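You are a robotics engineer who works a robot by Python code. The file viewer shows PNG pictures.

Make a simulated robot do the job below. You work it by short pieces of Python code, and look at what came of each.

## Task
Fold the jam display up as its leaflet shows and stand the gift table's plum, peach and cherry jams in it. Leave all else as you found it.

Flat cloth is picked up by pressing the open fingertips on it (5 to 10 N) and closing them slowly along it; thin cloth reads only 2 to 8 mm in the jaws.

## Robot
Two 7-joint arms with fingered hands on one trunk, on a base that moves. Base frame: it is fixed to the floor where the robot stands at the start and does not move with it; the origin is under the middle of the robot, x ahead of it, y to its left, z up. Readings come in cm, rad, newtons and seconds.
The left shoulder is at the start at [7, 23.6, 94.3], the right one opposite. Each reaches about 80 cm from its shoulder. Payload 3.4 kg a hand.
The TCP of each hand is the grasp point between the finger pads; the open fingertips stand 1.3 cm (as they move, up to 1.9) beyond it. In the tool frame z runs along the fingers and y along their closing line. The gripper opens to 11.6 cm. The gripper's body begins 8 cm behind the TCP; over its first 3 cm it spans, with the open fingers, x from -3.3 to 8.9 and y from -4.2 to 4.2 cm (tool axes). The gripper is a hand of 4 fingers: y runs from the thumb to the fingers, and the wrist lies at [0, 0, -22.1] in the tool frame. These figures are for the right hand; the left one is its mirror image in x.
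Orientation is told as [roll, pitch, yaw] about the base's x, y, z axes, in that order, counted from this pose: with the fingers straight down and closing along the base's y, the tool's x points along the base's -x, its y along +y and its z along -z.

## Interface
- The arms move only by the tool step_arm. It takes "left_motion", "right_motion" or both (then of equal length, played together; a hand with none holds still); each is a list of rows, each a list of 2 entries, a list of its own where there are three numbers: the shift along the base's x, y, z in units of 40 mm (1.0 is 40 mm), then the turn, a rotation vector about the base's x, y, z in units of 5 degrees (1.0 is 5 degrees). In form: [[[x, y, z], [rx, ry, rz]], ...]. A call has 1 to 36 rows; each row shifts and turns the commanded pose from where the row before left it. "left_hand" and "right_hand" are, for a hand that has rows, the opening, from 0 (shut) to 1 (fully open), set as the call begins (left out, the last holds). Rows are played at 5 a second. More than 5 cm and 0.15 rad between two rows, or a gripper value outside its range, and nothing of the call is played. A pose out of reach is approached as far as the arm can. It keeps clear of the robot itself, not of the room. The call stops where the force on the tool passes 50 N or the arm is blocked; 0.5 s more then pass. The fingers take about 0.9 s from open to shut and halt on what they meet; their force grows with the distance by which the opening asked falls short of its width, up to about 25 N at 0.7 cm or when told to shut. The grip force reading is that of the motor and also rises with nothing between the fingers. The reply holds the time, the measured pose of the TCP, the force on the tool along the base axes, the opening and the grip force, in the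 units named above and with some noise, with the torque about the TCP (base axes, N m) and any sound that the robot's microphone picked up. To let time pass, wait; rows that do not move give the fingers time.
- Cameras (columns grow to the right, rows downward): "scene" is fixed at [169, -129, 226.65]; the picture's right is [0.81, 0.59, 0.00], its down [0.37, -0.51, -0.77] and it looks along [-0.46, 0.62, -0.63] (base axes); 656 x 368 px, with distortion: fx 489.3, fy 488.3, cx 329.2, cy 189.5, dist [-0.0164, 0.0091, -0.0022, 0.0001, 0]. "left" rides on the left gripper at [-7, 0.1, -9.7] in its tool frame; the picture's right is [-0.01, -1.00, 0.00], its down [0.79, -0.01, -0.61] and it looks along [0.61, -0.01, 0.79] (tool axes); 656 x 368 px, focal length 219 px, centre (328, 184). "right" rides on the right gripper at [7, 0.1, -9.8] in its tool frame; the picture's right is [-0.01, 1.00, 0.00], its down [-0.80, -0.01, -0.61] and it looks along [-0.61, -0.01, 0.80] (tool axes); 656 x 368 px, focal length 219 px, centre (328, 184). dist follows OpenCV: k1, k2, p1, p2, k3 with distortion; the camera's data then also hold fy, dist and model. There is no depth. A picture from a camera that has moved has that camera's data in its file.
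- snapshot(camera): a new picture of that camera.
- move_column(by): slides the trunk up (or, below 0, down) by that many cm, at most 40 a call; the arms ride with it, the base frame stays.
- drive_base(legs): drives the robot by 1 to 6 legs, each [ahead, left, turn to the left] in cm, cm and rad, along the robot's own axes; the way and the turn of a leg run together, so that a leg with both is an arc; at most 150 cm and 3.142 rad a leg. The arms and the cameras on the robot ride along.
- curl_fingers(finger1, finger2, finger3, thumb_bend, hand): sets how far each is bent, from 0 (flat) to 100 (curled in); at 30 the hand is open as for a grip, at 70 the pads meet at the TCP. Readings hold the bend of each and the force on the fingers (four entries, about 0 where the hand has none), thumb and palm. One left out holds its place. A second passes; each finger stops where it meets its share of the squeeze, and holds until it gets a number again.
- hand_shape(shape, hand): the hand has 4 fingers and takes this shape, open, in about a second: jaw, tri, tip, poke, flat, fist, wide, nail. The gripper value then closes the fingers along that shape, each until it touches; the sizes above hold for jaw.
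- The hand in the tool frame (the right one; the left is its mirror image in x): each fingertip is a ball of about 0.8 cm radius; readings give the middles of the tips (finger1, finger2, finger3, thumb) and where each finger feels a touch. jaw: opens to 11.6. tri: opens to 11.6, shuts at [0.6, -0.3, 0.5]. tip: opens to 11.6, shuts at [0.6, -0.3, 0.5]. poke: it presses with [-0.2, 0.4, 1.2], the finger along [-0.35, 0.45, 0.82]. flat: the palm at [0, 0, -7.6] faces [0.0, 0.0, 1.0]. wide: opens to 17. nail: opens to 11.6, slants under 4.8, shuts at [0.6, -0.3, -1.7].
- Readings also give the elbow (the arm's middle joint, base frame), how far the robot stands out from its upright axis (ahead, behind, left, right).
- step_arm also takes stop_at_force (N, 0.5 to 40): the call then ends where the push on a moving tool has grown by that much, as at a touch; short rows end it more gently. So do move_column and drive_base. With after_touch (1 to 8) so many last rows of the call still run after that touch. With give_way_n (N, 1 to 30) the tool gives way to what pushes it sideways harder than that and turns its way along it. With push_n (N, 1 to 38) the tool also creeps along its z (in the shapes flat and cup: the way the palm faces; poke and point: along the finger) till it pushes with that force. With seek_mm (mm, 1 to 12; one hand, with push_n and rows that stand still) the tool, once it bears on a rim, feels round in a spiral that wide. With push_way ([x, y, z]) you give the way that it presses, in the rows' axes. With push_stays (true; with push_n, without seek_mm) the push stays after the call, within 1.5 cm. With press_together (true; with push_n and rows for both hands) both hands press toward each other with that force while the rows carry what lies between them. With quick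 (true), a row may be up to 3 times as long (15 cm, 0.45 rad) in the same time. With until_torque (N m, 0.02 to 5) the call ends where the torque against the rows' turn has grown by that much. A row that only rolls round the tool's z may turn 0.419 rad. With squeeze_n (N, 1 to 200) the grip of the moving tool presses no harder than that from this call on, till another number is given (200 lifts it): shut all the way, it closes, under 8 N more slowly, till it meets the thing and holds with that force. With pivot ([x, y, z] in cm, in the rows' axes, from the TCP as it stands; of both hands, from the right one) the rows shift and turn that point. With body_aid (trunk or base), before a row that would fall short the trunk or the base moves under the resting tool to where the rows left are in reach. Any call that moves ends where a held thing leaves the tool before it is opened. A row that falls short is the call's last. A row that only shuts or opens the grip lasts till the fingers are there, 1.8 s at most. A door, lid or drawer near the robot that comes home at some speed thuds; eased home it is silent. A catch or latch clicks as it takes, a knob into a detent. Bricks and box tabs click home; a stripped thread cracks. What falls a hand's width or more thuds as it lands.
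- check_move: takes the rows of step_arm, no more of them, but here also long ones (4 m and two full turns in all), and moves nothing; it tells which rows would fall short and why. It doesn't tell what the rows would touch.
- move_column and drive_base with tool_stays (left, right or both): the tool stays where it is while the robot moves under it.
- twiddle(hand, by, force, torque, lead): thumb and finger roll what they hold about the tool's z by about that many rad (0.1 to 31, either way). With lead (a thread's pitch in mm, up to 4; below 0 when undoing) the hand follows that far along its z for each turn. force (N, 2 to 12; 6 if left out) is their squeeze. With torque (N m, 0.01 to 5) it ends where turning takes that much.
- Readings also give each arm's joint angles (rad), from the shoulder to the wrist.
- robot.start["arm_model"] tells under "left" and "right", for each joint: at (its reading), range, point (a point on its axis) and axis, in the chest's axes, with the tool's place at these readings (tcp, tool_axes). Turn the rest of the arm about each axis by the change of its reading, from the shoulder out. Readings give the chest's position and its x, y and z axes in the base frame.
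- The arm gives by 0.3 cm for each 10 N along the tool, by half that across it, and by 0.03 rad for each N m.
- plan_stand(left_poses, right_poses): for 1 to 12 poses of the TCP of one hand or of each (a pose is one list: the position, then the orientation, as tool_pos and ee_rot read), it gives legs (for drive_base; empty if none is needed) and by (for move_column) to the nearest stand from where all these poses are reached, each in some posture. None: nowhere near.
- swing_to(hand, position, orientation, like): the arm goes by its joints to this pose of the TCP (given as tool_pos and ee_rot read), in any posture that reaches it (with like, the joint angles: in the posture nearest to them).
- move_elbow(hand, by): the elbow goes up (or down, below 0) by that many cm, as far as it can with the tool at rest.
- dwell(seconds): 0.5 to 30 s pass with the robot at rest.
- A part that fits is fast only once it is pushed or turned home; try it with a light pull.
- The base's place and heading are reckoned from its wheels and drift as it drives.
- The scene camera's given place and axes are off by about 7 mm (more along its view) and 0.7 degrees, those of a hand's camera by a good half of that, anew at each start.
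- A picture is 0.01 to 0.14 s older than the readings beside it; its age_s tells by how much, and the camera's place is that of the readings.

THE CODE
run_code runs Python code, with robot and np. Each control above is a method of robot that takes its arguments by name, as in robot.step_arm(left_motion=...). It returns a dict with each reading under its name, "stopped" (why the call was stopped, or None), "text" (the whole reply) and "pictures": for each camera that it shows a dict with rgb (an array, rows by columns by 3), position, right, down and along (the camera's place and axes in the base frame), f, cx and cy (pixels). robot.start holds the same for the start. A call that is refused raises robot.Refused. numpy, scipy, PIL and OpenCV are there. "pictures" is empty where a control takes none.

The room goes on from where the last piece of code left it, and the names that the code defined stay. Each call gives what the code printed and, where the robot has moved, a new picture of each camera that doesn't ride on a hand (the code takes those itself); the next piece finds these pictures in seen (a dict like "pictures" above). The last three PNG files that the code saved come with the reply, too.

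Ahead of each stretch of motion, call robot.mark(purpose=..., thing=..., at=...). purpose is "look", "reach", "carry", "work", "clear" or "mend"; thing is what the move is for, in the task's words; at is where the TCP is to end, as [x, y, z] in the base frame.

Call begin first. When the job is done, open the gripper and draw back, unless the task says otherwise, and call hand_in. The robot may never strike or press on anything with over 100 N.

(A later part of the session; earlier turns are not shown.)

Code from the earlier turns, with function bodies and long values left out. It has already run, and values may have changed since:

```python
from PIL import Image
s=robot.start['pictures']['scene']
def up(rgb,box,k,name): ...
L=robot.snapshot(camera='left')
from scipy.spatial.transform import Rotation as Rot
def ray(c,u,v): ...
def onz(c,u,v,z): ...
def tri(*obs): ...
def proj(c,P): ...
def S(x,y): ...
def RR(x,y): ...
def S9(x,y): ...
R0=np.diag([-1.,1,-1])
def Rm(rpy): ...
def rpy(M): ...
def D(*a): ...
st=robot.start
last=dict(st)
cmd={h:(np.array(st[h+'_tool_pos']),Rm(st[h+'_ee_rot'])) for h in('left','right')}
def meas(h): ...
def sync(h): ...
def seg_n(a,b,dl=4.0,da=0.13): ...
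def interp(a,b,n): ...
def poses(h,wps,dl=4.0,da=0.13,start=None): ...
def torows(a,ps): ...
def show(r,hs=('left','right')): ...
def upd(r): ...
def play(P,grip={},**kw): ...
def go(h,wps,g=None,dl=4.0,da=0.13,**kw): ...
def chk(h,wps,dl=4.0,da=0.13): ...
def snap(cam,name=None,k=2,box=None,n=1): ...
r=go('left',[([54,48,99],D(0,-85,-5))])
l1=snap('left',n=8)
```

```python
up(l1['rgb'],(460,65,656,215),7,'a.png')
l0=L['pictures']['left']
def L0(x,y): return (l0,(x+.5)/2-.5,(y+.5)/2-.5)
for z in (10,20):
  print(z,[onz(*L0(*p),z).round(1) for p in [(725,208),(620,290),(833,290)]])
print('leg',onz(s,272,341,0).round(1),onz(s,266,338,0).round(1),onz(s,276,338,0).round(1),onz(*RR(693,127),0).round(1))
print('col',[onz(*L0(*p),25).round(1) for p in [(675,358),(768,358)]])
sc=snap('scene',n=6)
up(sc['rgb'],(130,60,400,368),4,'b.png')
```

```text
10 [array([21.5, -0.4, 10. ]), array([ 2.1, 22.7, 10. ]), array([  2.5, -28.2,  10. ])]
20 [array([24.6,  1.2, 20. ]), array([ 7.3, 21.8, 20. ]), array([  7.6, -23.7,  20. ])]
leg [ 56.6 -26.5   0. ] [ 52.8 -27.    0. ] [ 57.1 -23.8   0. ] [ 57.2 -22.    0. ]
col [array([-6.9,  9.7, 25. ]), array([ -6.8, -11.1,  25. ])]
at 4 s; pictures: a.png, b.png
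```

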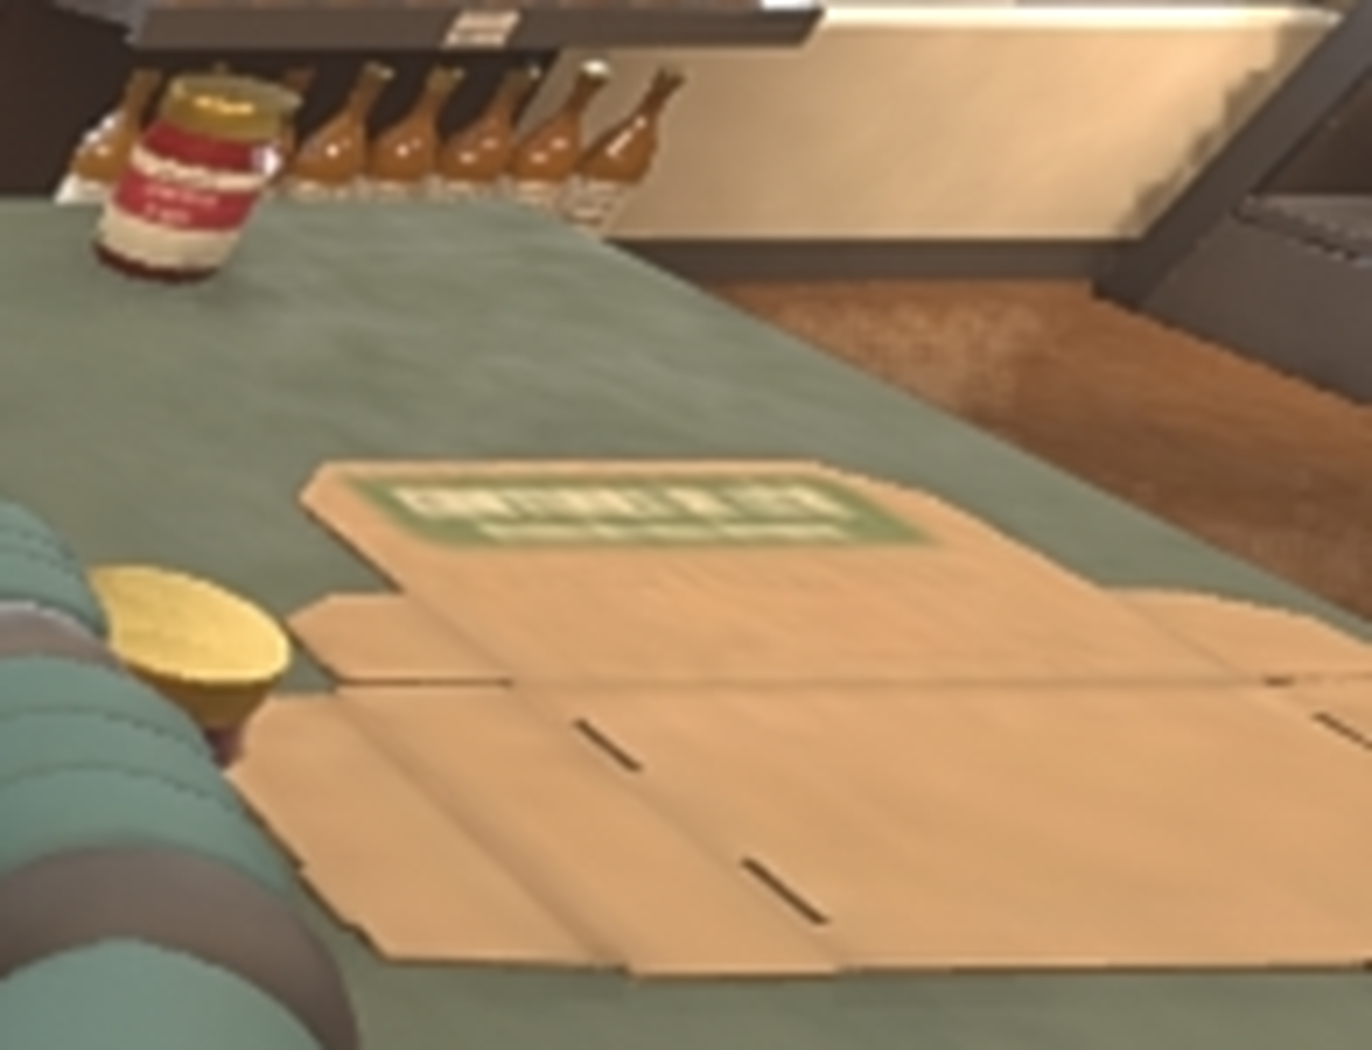

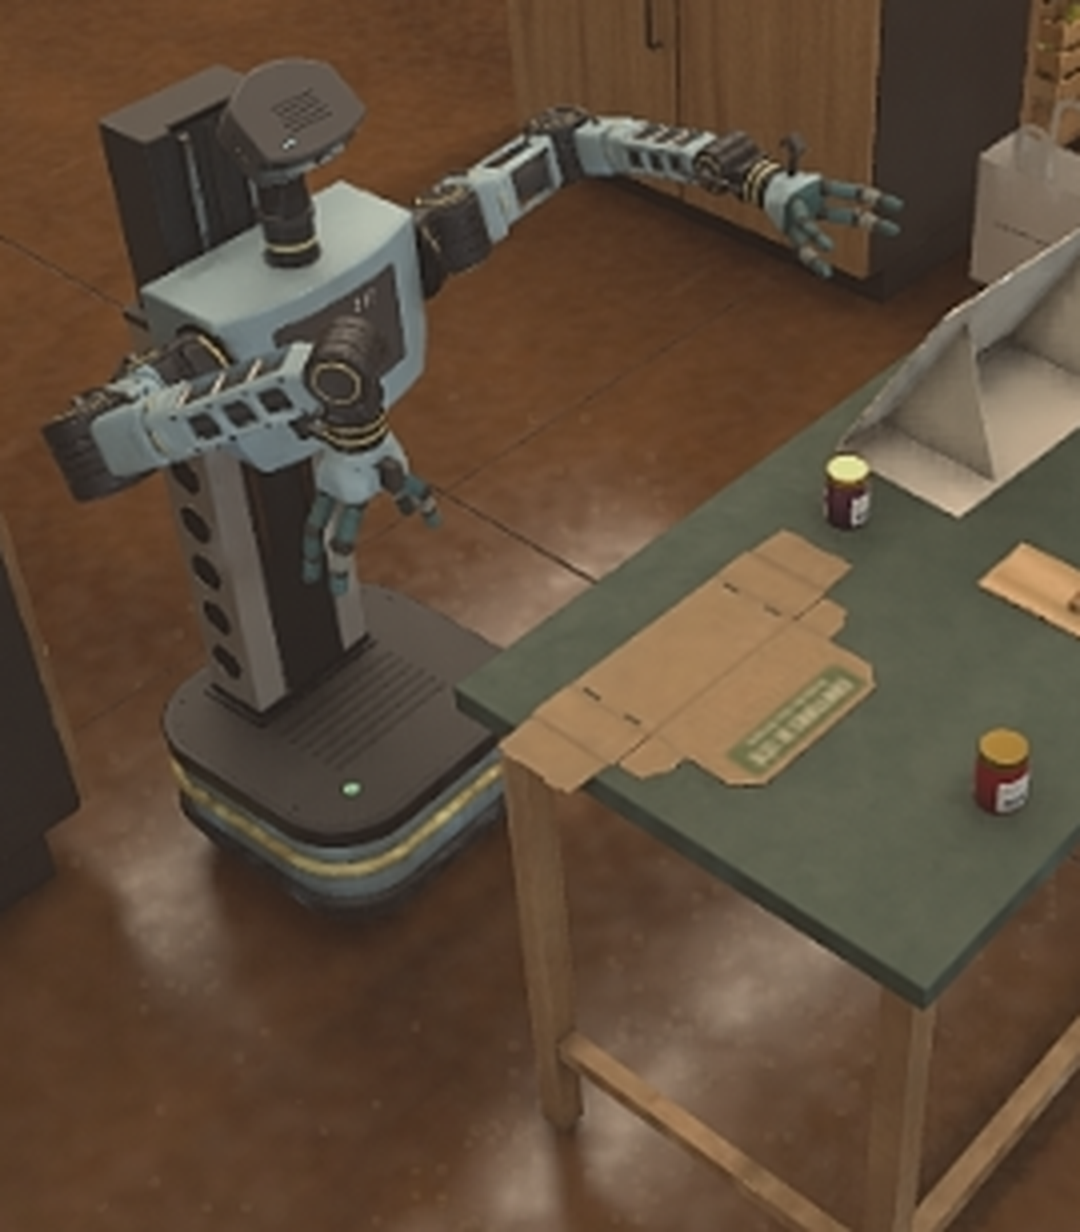

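```python
from scipy.optimize import least_squares
AM=robot.start['arm_model']
def fk(h,q,chest):
    m=AM[h];Rr=np.eye(3);t=np.zeros(3);pts=[]
    for i in range(7):
        p=np.array(m['point'][i]);a=np.array(m['axis'][i]);a=a/np.linalg.norm(a)
        pts.append(Rr@p+t+chest)
        Ri=Rot.from_rotvec(a*(q[i]-m['at'][i])).as_matrix()
        t=Rr@(p-Ri@p)+t;Rr=Rr@Ri
    return Rr@np.array(m['tcp'])+t+chest,Rr@np.array(m['tool_axes']).T,pts
def ik(h,p,M,chest,q0=None,tries=1):
    rg=np.array(AM[h]['range']);mid=rg.mean(1);hw=(rg[:,1]-rg[:,0])/2
    best=None
    for k in range(tries):
        qq=np.array(q0 if (q0 is not None and k==0) else (last[h+'_joint angles'] if k==0 else mid+hw*np.random.uniform(-.7,.7,7)))
        qq=np.clip(qq,rg[:,0]+.021,rg[:,1]-.021)
        def f(q):
            P,Rr,_=fk(h,q,chest)
            return np.r_[P-p,20*Rot.from_matrix(Rr@M.T).as_rotvec(),0.15*((q-mid)/hw)**3]
        so=least_squares(f,qq,bounds=(rg[:,0]+.02,rg[:,1]-.02))
        if best is None or so.cost<best.cost: best=so
    return best.x,np.linalg.norm(best.fun[:6]),fk(h,best.x,chest)[2][3]
print(fk('left',last['left_joint angles'],np.array(last['chest position']))[0],last['left_tool_pos'])
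def TT(yaw,pitch=0,roll=0):
    # spin about the tool's own axis first, then lean: pitch<0 points the fingers ahead, roll>0 points them to the left
    return Rot.from_euler('zyx',np.radians([yaw,pitch,roll])).as_matrix()@R0
tests=[('right',[86,-17,82],TT(90)),('right',[67,-17,92],TT(90)),('right',[76,-27,85],TT(0)),('right',[67,-35,82],TT(0)),('right',[67,-20,88],TT(0,0,-45)),('right',[76,3,85],TT(90)),('right',[69,-3,88],TT(0,0,45)),
('right',[64,-14,82],TT(180,-45)),('right',[64,-14,82],TT(90,-45)),('right',[106.8,-9,88],TT(90,-30)),
('left',[64,-5,82],TT(0,-45)),('left',[69,11,82],TT(0)),('left',[69,11,82],TT(180)),('left',[76,3,85],TT(90)),('left',[69,-3,88],TT(0,0,45)),('left',[67,-20,88],TT(0,0,-45)),('left',[68.7,18,88],TT(90)),('left',[103.5,39,88],TT(90,-30))]
for ch in ([24,-8,112],[24,-8,122]):
    print(ch)
    for h,p,M in tests:
        q,e,el=ik(h,np.array(p,float),M,np.array(ch,float),tries=3);print(h,p,np.degrees(rpy(M)).round(),round(e,2),q.round(2),el.round())
```

```text
[53.50480192 48.17867249 99.21222034] [53.83, 48.13, 98.8]
[24, -8, 112]
right [86, -17, 82] [ 0.  0. 90.] 0.01 [ 1.43 -0.05 -1.6   0.4  -1.6   1.44  0.45] [ 58. -27. 108.]
right [67, -17, 92] [ 0.  0. 90.] 0.0 [ 1.82  0.59 -1.79  1.86 -1.39  1.44  1.23] [ 54. -45. 118.]
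right [76, -27, 85] [0. 0. 0.] 0.0 [ 1.51  0.71 -1.64  1.52  1.53 -1.46 -0.75] [ 53. -47. 111.]
right [67, -35, 82] [0. 0. 0.] 0.0 [ 1.31  1.13 -1.52  1.95  1.4  -1.44 -0.75] [ 45. -55. 109.]
right [67, -20, 88] [-45.   0.   0.] 0.0 [ 1.91 -0.03 -2.22  1.5  -1.32  1.74  2.89] [ 57. -28. 119.]
right [76, 3, 85] [ 0.  0. 90.] 0.01 [ 1.48 -0.37 -1.63  0.54 -1.58  1.49  0.91] [ 55. -19. 110.]
right [69, -3, 88] [45.  0.  0.] 0.0 [ 1.41  0.62 -1.64  1.76 -1.3   0.75  2.52] [ 54. -45. 108.]
right [64, -14, 82] [  0.  45. 180.] 0.0 [-0.23  0.06 -0.73  2.31 -0.58 -1.44  2.14] [ 27. -31.  85.]
right [64, -14, 82] [-45.  -0.  90.] 0.0 [ 1.6   0.39 -2.15  2.31 -2.65  1.53  2.16] [ 57. -40. 111.]
right [106.8, -9, 88] [-30.  -0.  90.] 8.46 [ 1.47 -0.22 -1.83  0.2  -1.65  0.71  0.54] [ 57. -23. 109.]
left [64, -5, 82] [  0. -45.   0.] 0.0 [ 1.74  0.18 -2.21  2.23  0.64 -1.47 -2.4 ] [ 58.  18. 115.]
left [69, 11, 82] [0. 0. 0.] 0.0 [ 1.47  0.86 -1.7   1.85 -1.69  1.4  -0.57] [ 51.  35. 110.]
left [69, 11, 82] [  0.   0. 180.] 0.0 [ 1.43  0.87 -1.65  1.85 -1.71  1.42  2.57] [ 50.  35. 109.]
left [76, 3, 85] [ 0.  0. 90.] 0.0 [ 1.59  0.48 -1.75  1.44 -1.53  1.41  0.95] [ 56.  26. 112.]
left [69, -3, 88] [45.  0.  0.] 0.0 [ 1.72 -0.23 -2.08  1.11 -1.43  1.91 -0.34] [ 57.   7. 115.]
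left [67, -20, 88] [-45.   0.   0.] 0.0 [ 1.22  0.41 -1.43  1.71 -1.61  0.87 -0.39] [ 55.  24. 103.]
left [68.7, 18, 88] [ 0.  0. 90.] 0.0 [ 1.61  1.08 -1.68  1.91 -1.58  1.5   0.83] [ 46.  38. 112.]
left [103.5, 39, 88] [-30.  -0.  90.] 6.17 [ 1.37  0.28  0.8   0.2  -0.48 -0.86  2.65] [ 56.  25. 109.]
[24, -8, 122]
right [86, -17, 82] [ 0.  0. 90.] 1.33 [ 1.26 -0.14 -1.64  0.2  -1.62  1.22  0.36] [ 56. -25. 114.]
right [67, -17, 92] [ 0.  0. 90.] 0.0 [ 1.53  0.58 -1.77  1.83 -1.66  1.37  1.25] [ 55. -44. 121.]
right [76, -27, 85] [0. 0. 0.] 0.0 [ 1.22  0.64 -1.53  1.4   1.33 -1.36 -0.8 ] [ 53. -46. 114.]
right [67, -35, 82] [0. 0. 0.] 0.0 [ 0.97  1.03 -1.4   1.79  1.2  -1.3  -0.79] [ 45. -54. 113.]
right [67, -20, 88] [-45.   0.   0.] 0.0 [ 1.51 -0.   -2.11  1.33  1.47 -1.8  -0.21] [ 58. -29. 119.]
right [76, 3, 85] [ 0.  0. 90.] 0.97 [ 1.25 -0.38 -1.57  0.46 -1.81  1.32  0.87] [ 54. -19. 114.]
right [69, -3, 88] [45.  0.  0.] 0.0 [ 0.94  0.53 -1.34  1.6  -1.59  0.84  2.38] [ 51. -43. 108.]
right [64, -14, 82] [  0.  45. 180.] 0.0 [-0.32  0.11 -0.67  2.05 -0.61 -1.12  2.3 ] [ 24. -33.  95.]
right [64, -14, 82] [-45.  -0.  90.] 0.0 [ 1.43  0.25 -2.34  2.05 -2.84  1.43  2.31] [ 57. -36. 116.]
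right [106.8, -9, 88] [-30.  -0.  90.] 10.12 [ 1.33 -0.22 -2.07  0.2  -1.52  0.54  0.61] [ 56. -23. 115.]
left [64, -5, 82] [  0. -45.   0.] 0.0 [-0.26  0.06 -0.75  1.98 -0.67 -1.16  2.35] [26. 15. 95.]
left [69, 11, 82] [0. 0. 0.] 0.0 [ 1.2   0.79 -1.65  1.7  -1.89  1.27 -0.6 ] [ 50.  33. 114.]
left [69, 11, 82] [  0.   0. 180.] 0.0 [ 1.09  0.79 -1.52  1.7   1.19 -1.33 -0.63] [ 50.  33. 112.]
left [76, 3, 85] [ 0.  0. 90.] 0.0 [ 1.34  0.43 -1.7   1.31 -1.72  1.3   0.92] [ 56.  24. 116.]
left [69, -3, 88] [45.  0.  0.] 0.0 [ 1.37 -0.27 -2.02  0.89 -1.76  1.88 -0.38] [ 56.   6. 116.]
left [67, -20, 88] [-45.   0.   0.] 0.0 [ 1.    0.36 -1.45  1.55 -1.7   0.77 -0.57] [ 53.  23. 108.]
left [68.7, 18, 88] [ 0.  0. 90.] 0.0 [ 1.29  1.03 -1.6   1.83 -1.78  1.35  0.82] [ 47.  38. 117.]
left [103.5, 39, 88] [-30.  -0.  90.] 7.74 [ 1.22  0.43 -1.04  0.2   1.26 -0.63  2.83] [ 56.  25. 115.]
at 4 s; pictures: none, as the robot has not moved
```

```python
def S4(x,y): return (s,130+(x+.5)/4-.5,60+(y+.5)/4-.5)
print('green led',tri(S4(351,789),L0(790,274)))
up(l0['rgb'],(295,90,430,215),8,'a.png')
for z in (15,20):
  print(z,[onz(*L0(*p),z).round(1)[:2] for p in [(725,208),(680,209),(650,216),(632,230),(622,255),(620,290),(770,210),(800,219),(820,238),(832,270)]])
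# leg: top under the table, seen in scene and right cameras
for p in [(543,1118),(566,1133),(583,1115)]: print(onz(*S4(*p),0).round(1))
for p in [(683,128),(702,128)]: print(onz(*RR(*p),0).round(1))
for p in [(683,250),(705,250),(760,250)]:
    o,d=ray(*RR(*p)); print([(o+d*(x-o[0])/d[0]).round(1) for x in(53,55,57)])
```

```text
green led (array([ 10.12, -13.89,  22.98]), [2.41, 2.41])
15 [array([23.1,  0.4]), array([22.8,  9.4]), array([21.4, 15.4]), array([18.5, 19.2]), array([13. , 21.4]), array([ 4.7, 22.2]), array([22.8, -8.7]), array([ 21. , -15.1]), array([ 17.1, -20.2]), array([  9.9, -24.5])]
20 [array([24.6,  1.2]), array([24.4,  9.7]), array([23. , 15.4]), array([20.3, 18.9]), array([15.1, 21.1]), array([ 7.3, 21.8]), array([24.3, -7.4]), array([ 22.7, -13.5]), array([ 19. , -18.2]), array([ 12.2, -22.3])]
[ 53.  -27.7   0. ]
[ 57.  -27.6   0. ]
[ 57.  -24.2   0. ]
[ 57.4 -24.1   0. ]
[ 57.5 -20.    0. ]
[array([ 53. , -28. ,  78.8]), array([ 55. , -27.7,  73.9]), array([ 57. , -27.4,  69. ])]
[array([ 53. , -26.5,  78.8]), array([ 55. , -25.9,  73.9]), array([ 57. , -25.4,  69. ])]
[array([ 53. , -22.7,  78.9]), array([ 55. , -21.5,  74. ]), array([ 57. , -20.3,  69.1])]
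at 4 s; pictures: a.png
```

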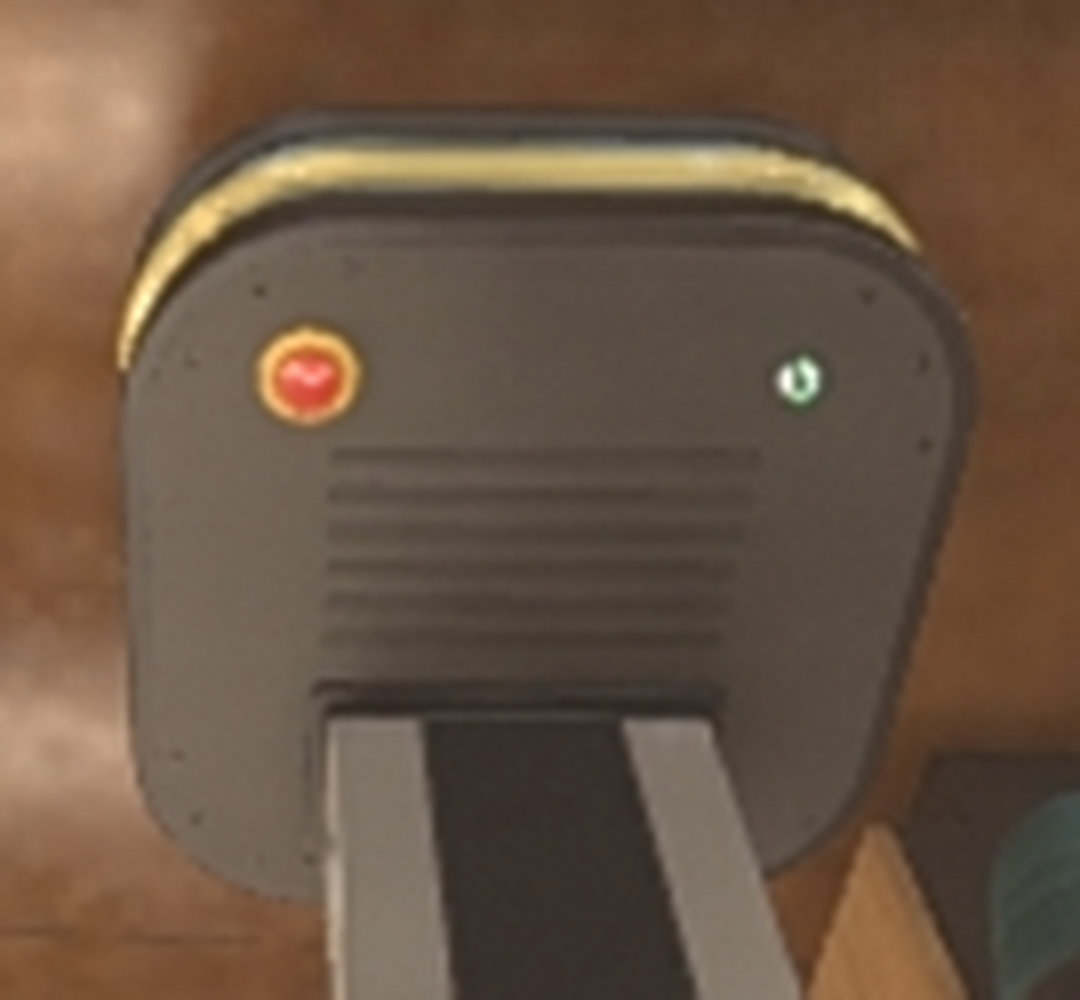

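```python
robot.mark(purpose='reach',thing='jam display',at=[62,-5,92])
r=upd(robot.move_column(by=18));show(r);print(r['chest position'])
sync('left');sync('right')
PL=poses('left',[([44,25,106],TT(0,-68)),([34,1,94],TT(0,-50))])
PR=poses('right',[([55,-13,94],TT(90),len(PL))])
rr=robot.check_move(left_motion=torows(cmd['left'],PL),right_motion=torows(cmd['right'],PR));print(len(PL),rr['text'])
```

```text
t 6.3 stopped None {}
left [53.91, 47.98, 116.89] [ -2.3 -84.7  -2.8] F [-0.6, -0.1, 0.6] w 11.61 gf 0.1 ff [0.1, 0.1, 0.1, 0.0, 0.0, 0.0] q [1.84, 1.857, -1.573, 1.974, -1.63, 0.354, -1.48] el [2.36, 50.93, 110.7]
right [48.16, -29.72, 116.11] [-0.1  0.1  0. ] F [-0.3, -0.3, 0.4] w 11.6 gf 0.0 ff [0.0, 0.1, 0.0, 0.1, 0.1, 0.0] q [2.234, 0.827, -1.714, 1.335, -1.203, 2.009, 2.128] el [23.4, -41.79, 124.61]
[0.2, 0.08, 112.25]
15 left hand would fall short: row 5, 6, 7, 8, 9, 10, 11, 12, 13, 14, 15 (row 5: joint 4 at its end (1 is at the shoulder); short by 4.0 cm and 0.035 rad; another posture of the arm reaches the last pose; with body_aid the robot looks for a place from which the rows are in reach)
left fingertips at the last pose, as now bent (base frame): [[35.4, 7.7, 95.2], [33.0, 7.7, 92.3], [33.0, -5.5, 92.2], [35.4, -5.5, 95.2]]
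right fingertips at the last pose, as now bent (base frame): [[48.3, -15.0, 93.7], [48.2, -11.2, 93.8], [61.4, -11.2, 93.7], [61.5, -15.0, 93.7]]
at 6 s; pictures: scene
```

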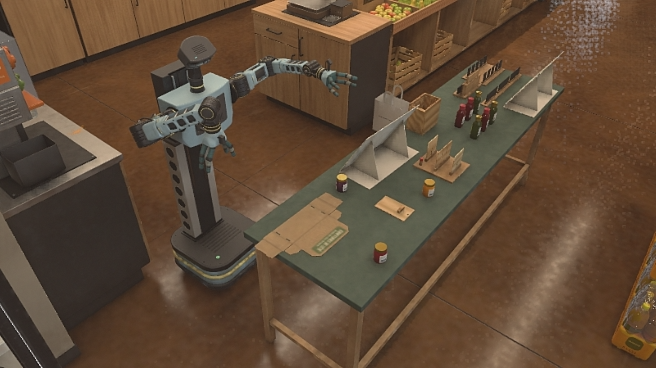

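```python
for mid,end in [(([50,24,102],TT(0,-60)),([37,1,94],TT(0,-50))),(([49,24,101],TT(0,-55)),([37,1,94],TT(0,-45)))]:
    PL=poses('left',[mid,end]);PR=poses('right',[([55,-13,94],TT(90),len(PL))])
    rr=robot.check_move(left_motion=torows(cmd['left'],PL),right_motion=torows(cmd['right'],PR));print(len(PL),rr['text'])
```

```text
15 left hand would fall short: row 9, 10, 11, 12, 13, 14, 15 (row 9: joint 4 at its end (1 is at the shoulder); short by 3.8 cm and 0.017 rad; another posture of the arm reaches the last pose; with body_aid the robot looks for a place from which the rows are in reach)
left fingertips at the last pose, as now bent (base frame): [[38.4, 7.6, 95.2], [36.0, 7.6, 92.3], [36.0, -5.6, 92.3], [38.4, -5.6, 95.2]]
right fingertips at the last pose, as now bent (base frame): [[48.3, -15.0, 93.7], [48.2, -11.2, 93.8], [61.4, -11.2, 93.7], [61.5, -15.0, 93.7]]
15 left hand would fall short: row 9, 10, 11, 12, 13, 14, 15 (row 9: joint 4 at its end (1 is at the shoulder); short by 3.0 cm and 0.017 rad; another posture of the arm reaches the last pose; with body_aid the robot looks for a place from which the rows are in reach)
left fingertips at the last pose, as now bent (base frame): [[38.6, 7.6, 95.0], [35.9, 7.6, 92.3], [35.9, -5.6, 92.3], [38.6, -5.6, 95.0]]
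right fingertips at the last pose, as now bent (base frame): [[48.3, -15.0, 93.7], [48.2, -11.2, 93.8], [61.4, -11.2, 93.7], [61.5, -15.0, 93.7]]
at 6 s; pictures: scene
```

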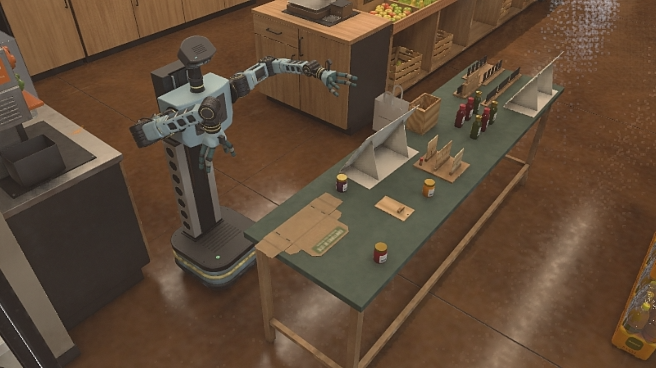

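```python
for q4 in (0.04,0.3,0.6,1,1.5,2,2.3,2.51):
    q=list(AM['left']['at']);q[3]=q4;pts=fk('left',q,np.zeros(3))[2];print(q4,np.linalg.norm(pts[5]-pts[1]).round(1),end='; ')
print()
for mid,end in [(([52,14,101],TT(0,-50)),([39,0,94],TT(0,-45))),(([52,14,101],TT(0,-50)),([40,0,94],TT(0,-50)))]:
    PL=poses('left',[mid,end]);PR=poses('right',[([55,-13,94],TT(90),len(PL))])
    rr=robot.check_move(left_motion=torows(cmd['left'],PL),right_motion=torows(cmd['right'],PR));print(len(PL),rr['text'])
```

```text
0.04 57.8; 0.3 57.9; 0.6 56.8; 1 53.4; 1.5 46.2; 2 36.1; 2.3 28.9; 2.51 23.6; 
16 every row is in reach
left fingertips at the last pose, as now bent (base frame): [[40.5, 6.6, 95.0], [37.9, 6.6, 92.3], [37.8, -6.6, 92.3], [40.5, -6.6, 95.0]]
right fingertips at the last pose, as now bent (base frame): [[48.2, -14.9, 93.7], [48.2, -11.1, 93.7], [61.4, -11.2, 93.7], [61.4, -15.0, 93.7]]
15 every row is in reach
left fingertips at the last pose, as now bent (base frame): [[41.5, 6.6, 95.2], [39.0, 6.6, 92.3], [39.0, -6.6, 92.3], [41.4, -6.6, 95.2]]
right fingertips at the last pose, as now bent (base frame): [[48.3, -15.0, 93.7], [48.2, -11.2, 93.8], [61.4, -11.2, 93.7], [61.5, -15.0, 93.7]]
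at 6 s; pictures: scene
```

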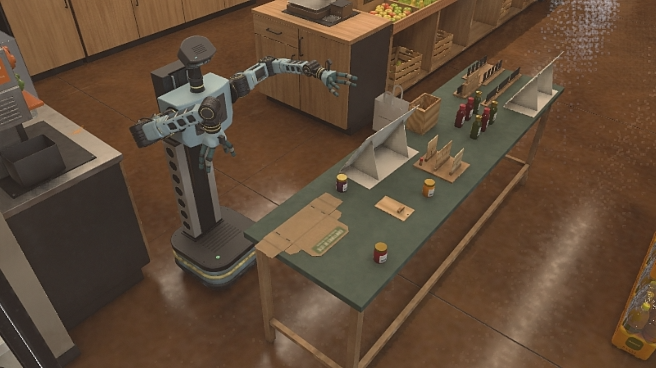

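```python
PL=poses('left',[([52,14,101],TT(0,-50)),([39,0,94],TT(0,-47))]);PR=poses('right',[([55,-13,94],TT(90),len(PL))])
ext=poses('left',[([36,-1,82.5],None)],start=PL[-1])
rr=robot.check_move(left_motion=torows(cmd['left'],PL+ext));print(rr['text'])
if 'every row' in rr['text']:
    robot.mark(purpose='reach',thing='jam display',at=[67,-6,94])
    r=play({'left':PL,'right':PR})
    l2=snap('left','l.png',2,n=3);r2=snap('right','r.png',2,n=3)
```

```text
every row is in reach
left fingertips at the last pose, as now bent (base frame): [[37.5, 5.6, 83.6], [34.9, 5.7, 80.8], [34.9, -7.5, 80.8], [37.5, -7.6, 83.6]]
t 10.9 stopped None {}
left [38.92, -0.05, 94.08] [  0.1 -47.2  -0.3] F [0.2, 0.1, -0.7] w 11.61 gf 0.0 ff [0.0, 0.1, 0.0, 0.0, 0.0, 0.0] q [1.749, 0.236, -1.785, 2.327, -2.276, 1.751, 0.522] el [33.93, 27.23, 116.5]
right [54.89, -13.08, 94.26] [ 0.1 -0.5 90. ] F [-0.6, 0.3, 0.1] w 11.6 gf 0.1 ff [0.1, 0.1, 0.0, 0.1, 0.0, 0.0] q [1.812, 0.473, -1.798, 1.333, -1.332, 1.506, 0.829] el [31.88, -33.53, 117.3]
at 11 s; pictures: scene, l.png, r.png
```

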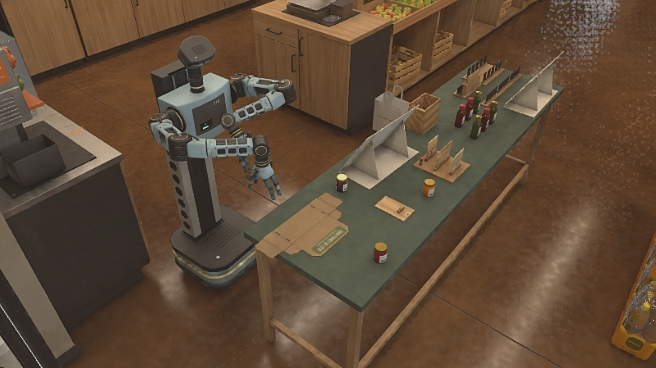

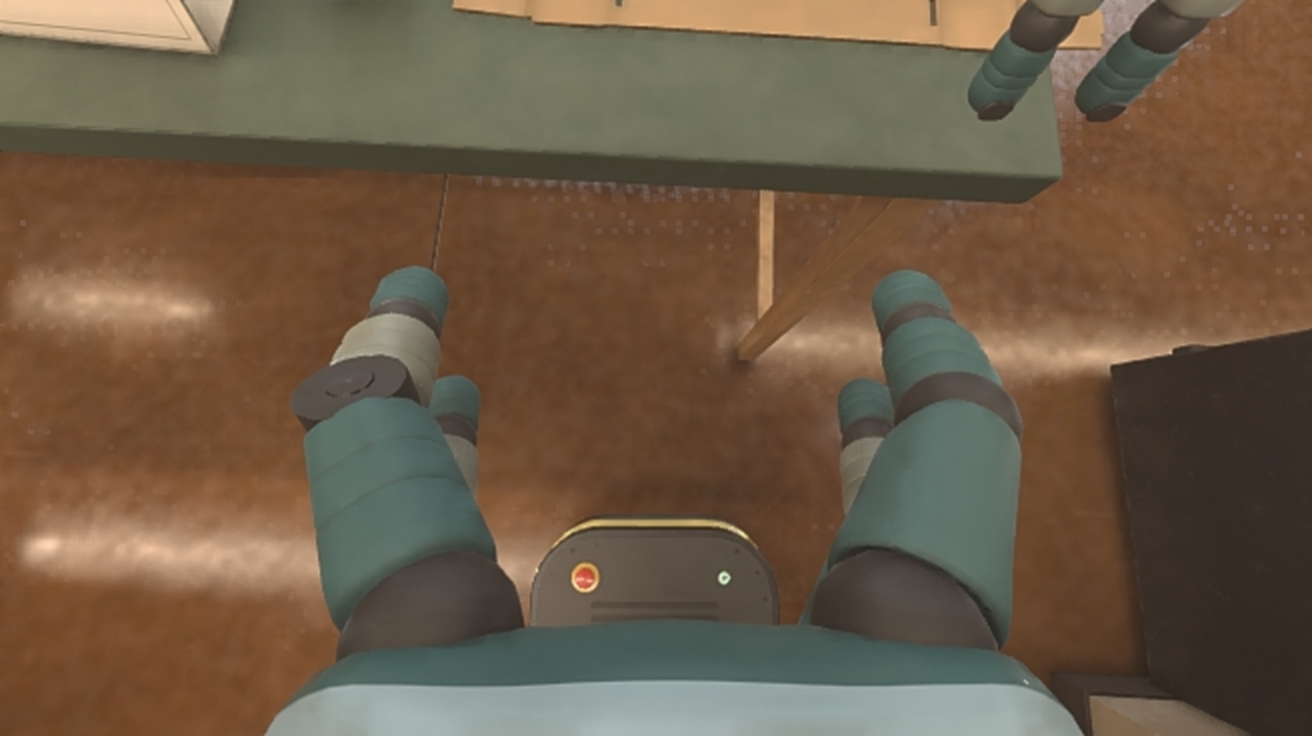

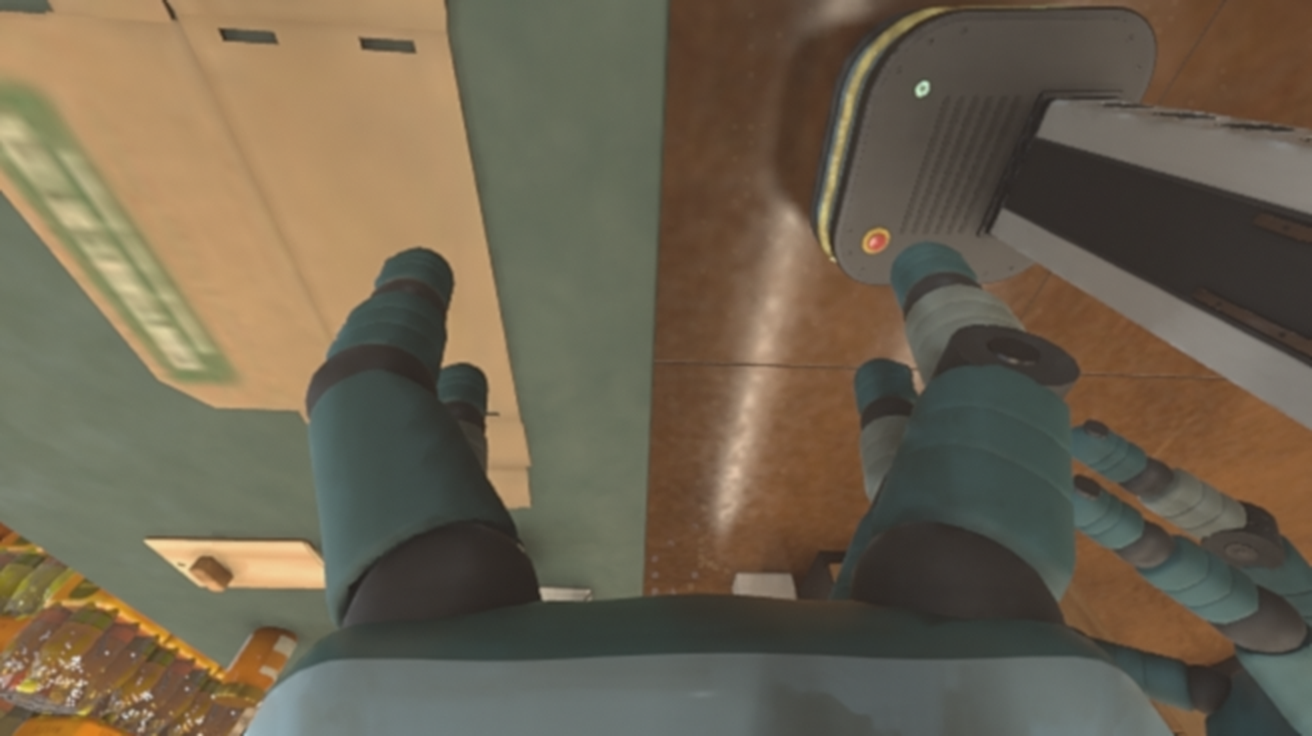

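```python
def P2(c,x,y,k=2,ox=0,oy=0): return (c,ox+(x+.5)/k-.5,oy+(y+.5)/k-.5)
print('leg foot',[onz(*P2(l2,*p),0).round(1) for p in [(738,357),(750,362)]])
for z in (5,10,15): print(z,[onz(*P2(l2,*p),z).round(1)[:2] for p in [(655,515),(715,516),(745,528),(765,552),(778,590)]])
print('led',tri(P2(l2,724,577),P2(r2,922,88),L0(790,274)))
print('corner',tri(P2(l2,1062,178),RR(697,268)))
print('legtop',[ (lambda o,d:(o+d*(54-o[0])/d[0]).round(1))(*ray(*P2(l2,*p))) for p in[(857,197),(895,199),(925,200)]])
up(l2['rgb'],(470,0,630,70),9,'a.png')
```

```text
leg foot [array([ 57.5, -20.3,   0. ]), array([ 56.3, -23.2,   0. ])]
5 [array([20.8, -0. ]), array([ 20.7, -13.3]), array([ 18.2, -19.8]), array([ 13.2, -24.1]), array([  5.4, -26.6])]
10 [array([21.6, -0. ]), array([ 21.4, -12.6]), array([ 19.1, -18.9]), array([ 14.3, -22.9]), array([  7. , -25.3])]
15 [array([22.4, -0. ]), array([ 22.2, -12. ]), array([ 20. , -17.9]), array([ 15.5, -21.7]), array([  8.5, -23.9])]
led (array([ 13.38, -12.3 ,  23.93]), [0.12, 0.31, 0.29])
corner (array([ 53.98, -27.02,  79.39]), [0.07, 0.07])
legtop [array([ 54. , -14.5,  76.8]), array([ 54. , -17.4,  76.6]), array([ 54. , -19.7,  76.5])]
at 11 s; pictures: a.png
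```

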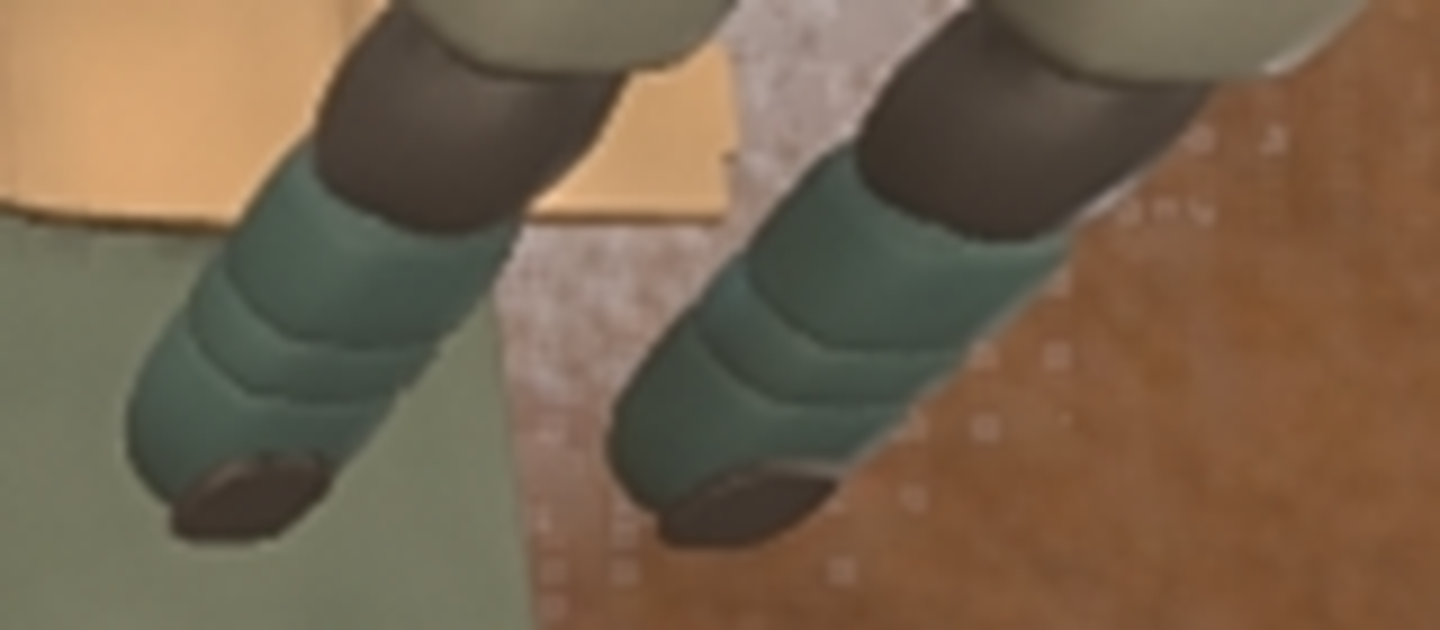

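```python
robot.mark(purpose='reach',thing='jam display',at=[84,-17,94])
r=upd(robot.drive_base(legs=[[29,-4,0]]));show(r);print(r['robot x, y, heading'],r['chest position'])
sync('left');sync('right')
l3=snap('left','l.png',2,n=4);r3=snap('right','r.png',2,n=4)
```

```text
t 13.6 stopped None {}
left [68.47, -3.84, 94.04] [  0.2 -47.1  -0.1] F [-0.3, 1.1, -0.6] w 11.61 gf 0.1 ff [0.0, 0.0, 0.0, 0.1, 0.0, 0.0] q [1.749, 0.237, -1.785, 2.327, -2.276, 1.751, 0.522] el [63.25, 23.33, 116.73]
right [84.4, -16.97, 94.25] [ 0.2 -0.5 90.1] F [-0.6, 0.4, -0.8] w 11.6 gf 0.1 ff [0.0, 0.1, 0.1, 0.2, 0.0, 0.0] q [1.81, 0.475, -1.798, 1.335, -1.332, 1.506, 0.829] el [61.66, -37.34, 117.88]
[29.56, -3.76, 0.007] [29.92, -4.1, 112.21]
at 14 s; pictures: scene, l.png, r.png
```

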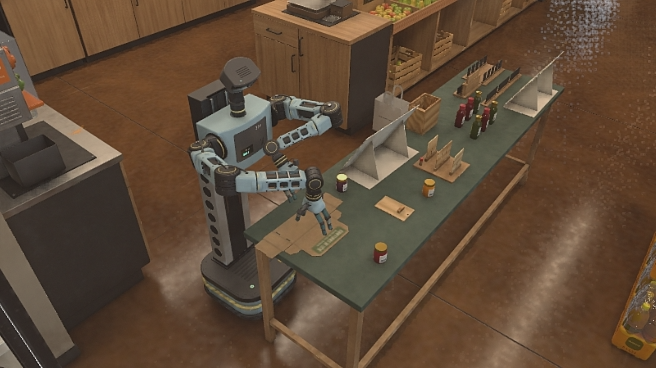

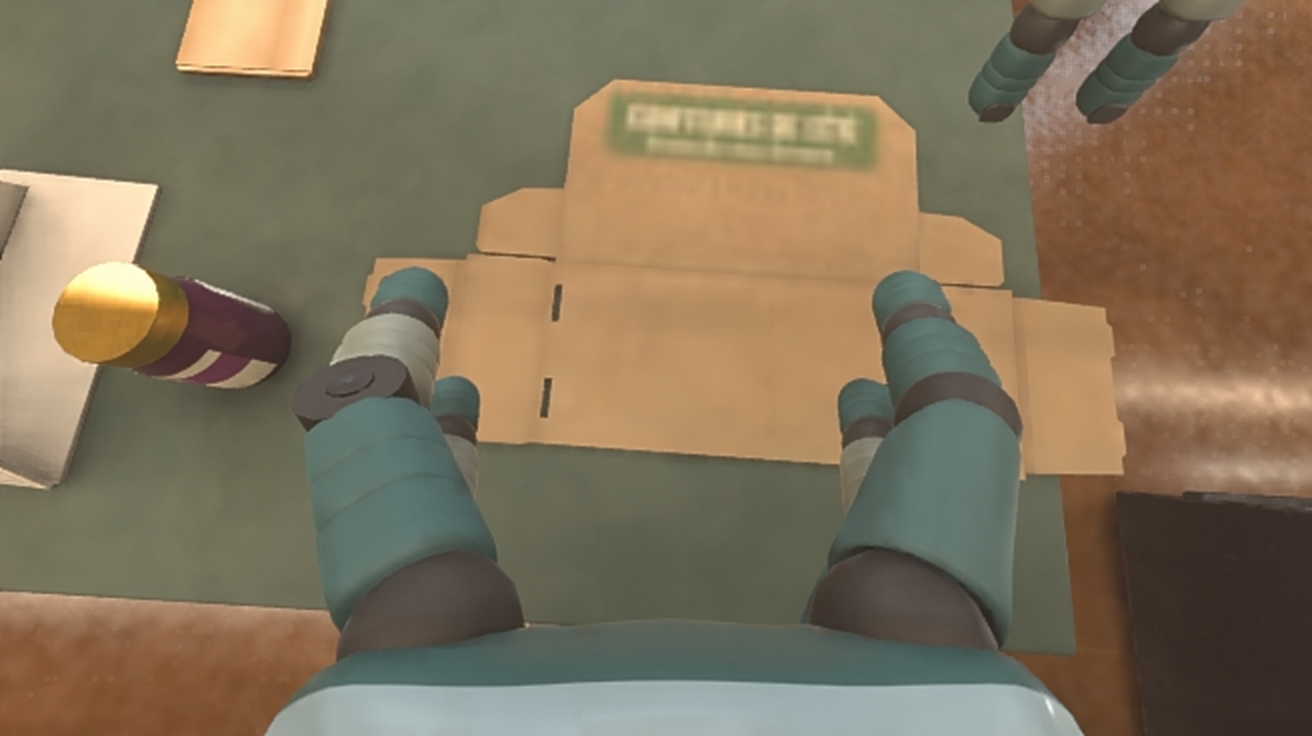

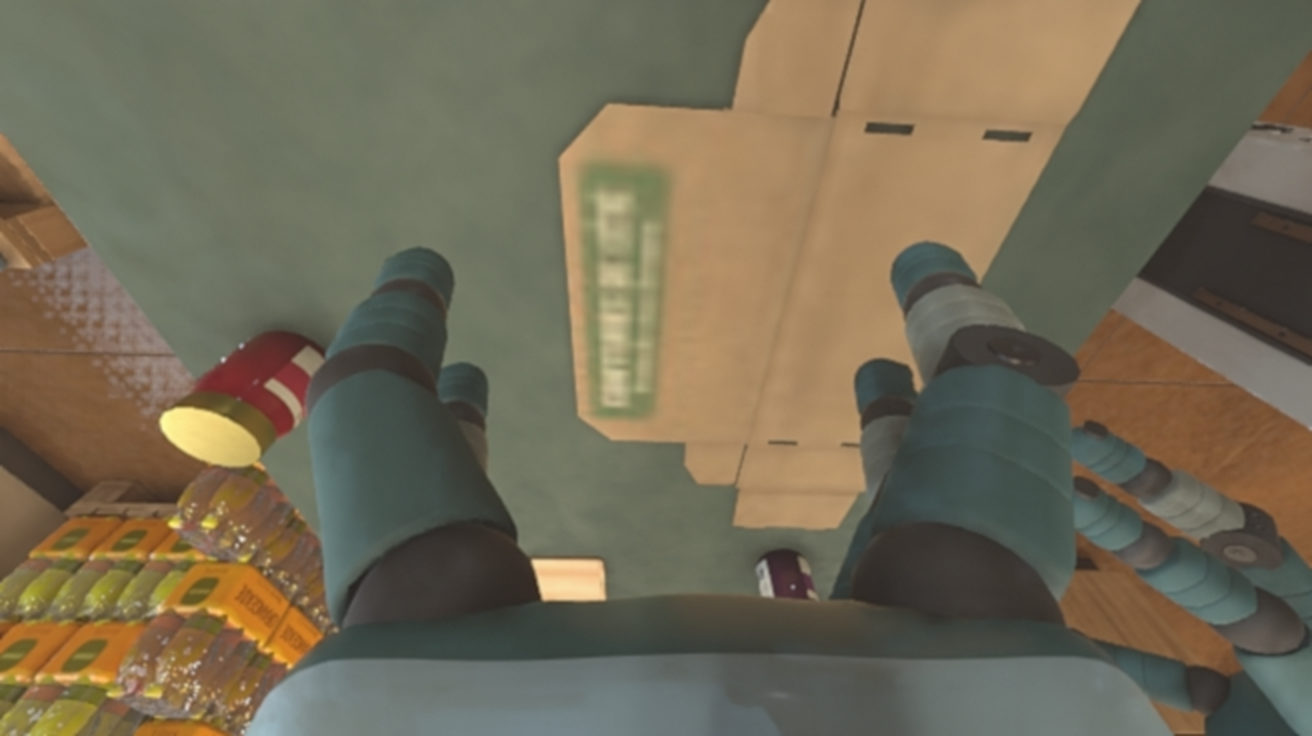

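```python
from PIL import ImageDraw
def grid(c,box,k,name,step=10,pts=None):
    im=Image.fromarray(c['rgb']).crop(box);im=im.resize((im.width*k,im.height*k),Image.BICUBIC);d=ImageDraw.Draw(im)
    if step:
      for u in range((box[0]//step+1)*step,box[2],step):
        x=(u-box[0]+.5)*k;d.line([x,0,x,8],fill='white');d.text((x+2,8),str(u),fill='white')
      for v in range((box[1]//step+1)*step,box[3],step):
        y=(v-box[1]+.5)*k;d.line([0,y,8,y],fill='white');d.text((10,y-5),str(v),fill='white')
    for P in (pts if pts is not None else []):
        u,v=proj(c,P);x=(u-box[0]+.5)*k;y=(v-box[1]+.5)*k;d.line([x-5,y,x+5,y],fill='red');d.line([x,y-5,x,y+5],fill='red')
    im.save(name)
def tips(h,r=None):
    r=r or last;return np.array(r[h+'_tool_pos'])+np.array(r[h+'_fingertips'])@Rm(r[h+'_ee_rot']).T
grid(l3,(170,20,580,250),4,'a.png',20,list(tips('left'))+list(tips('right')))
grid(r3,(170,0,590,280),4,'b.png',20,list(tips('left'))+list(tips('right')))
```

```text
at 14 s; pictures: a.png, b.png
```

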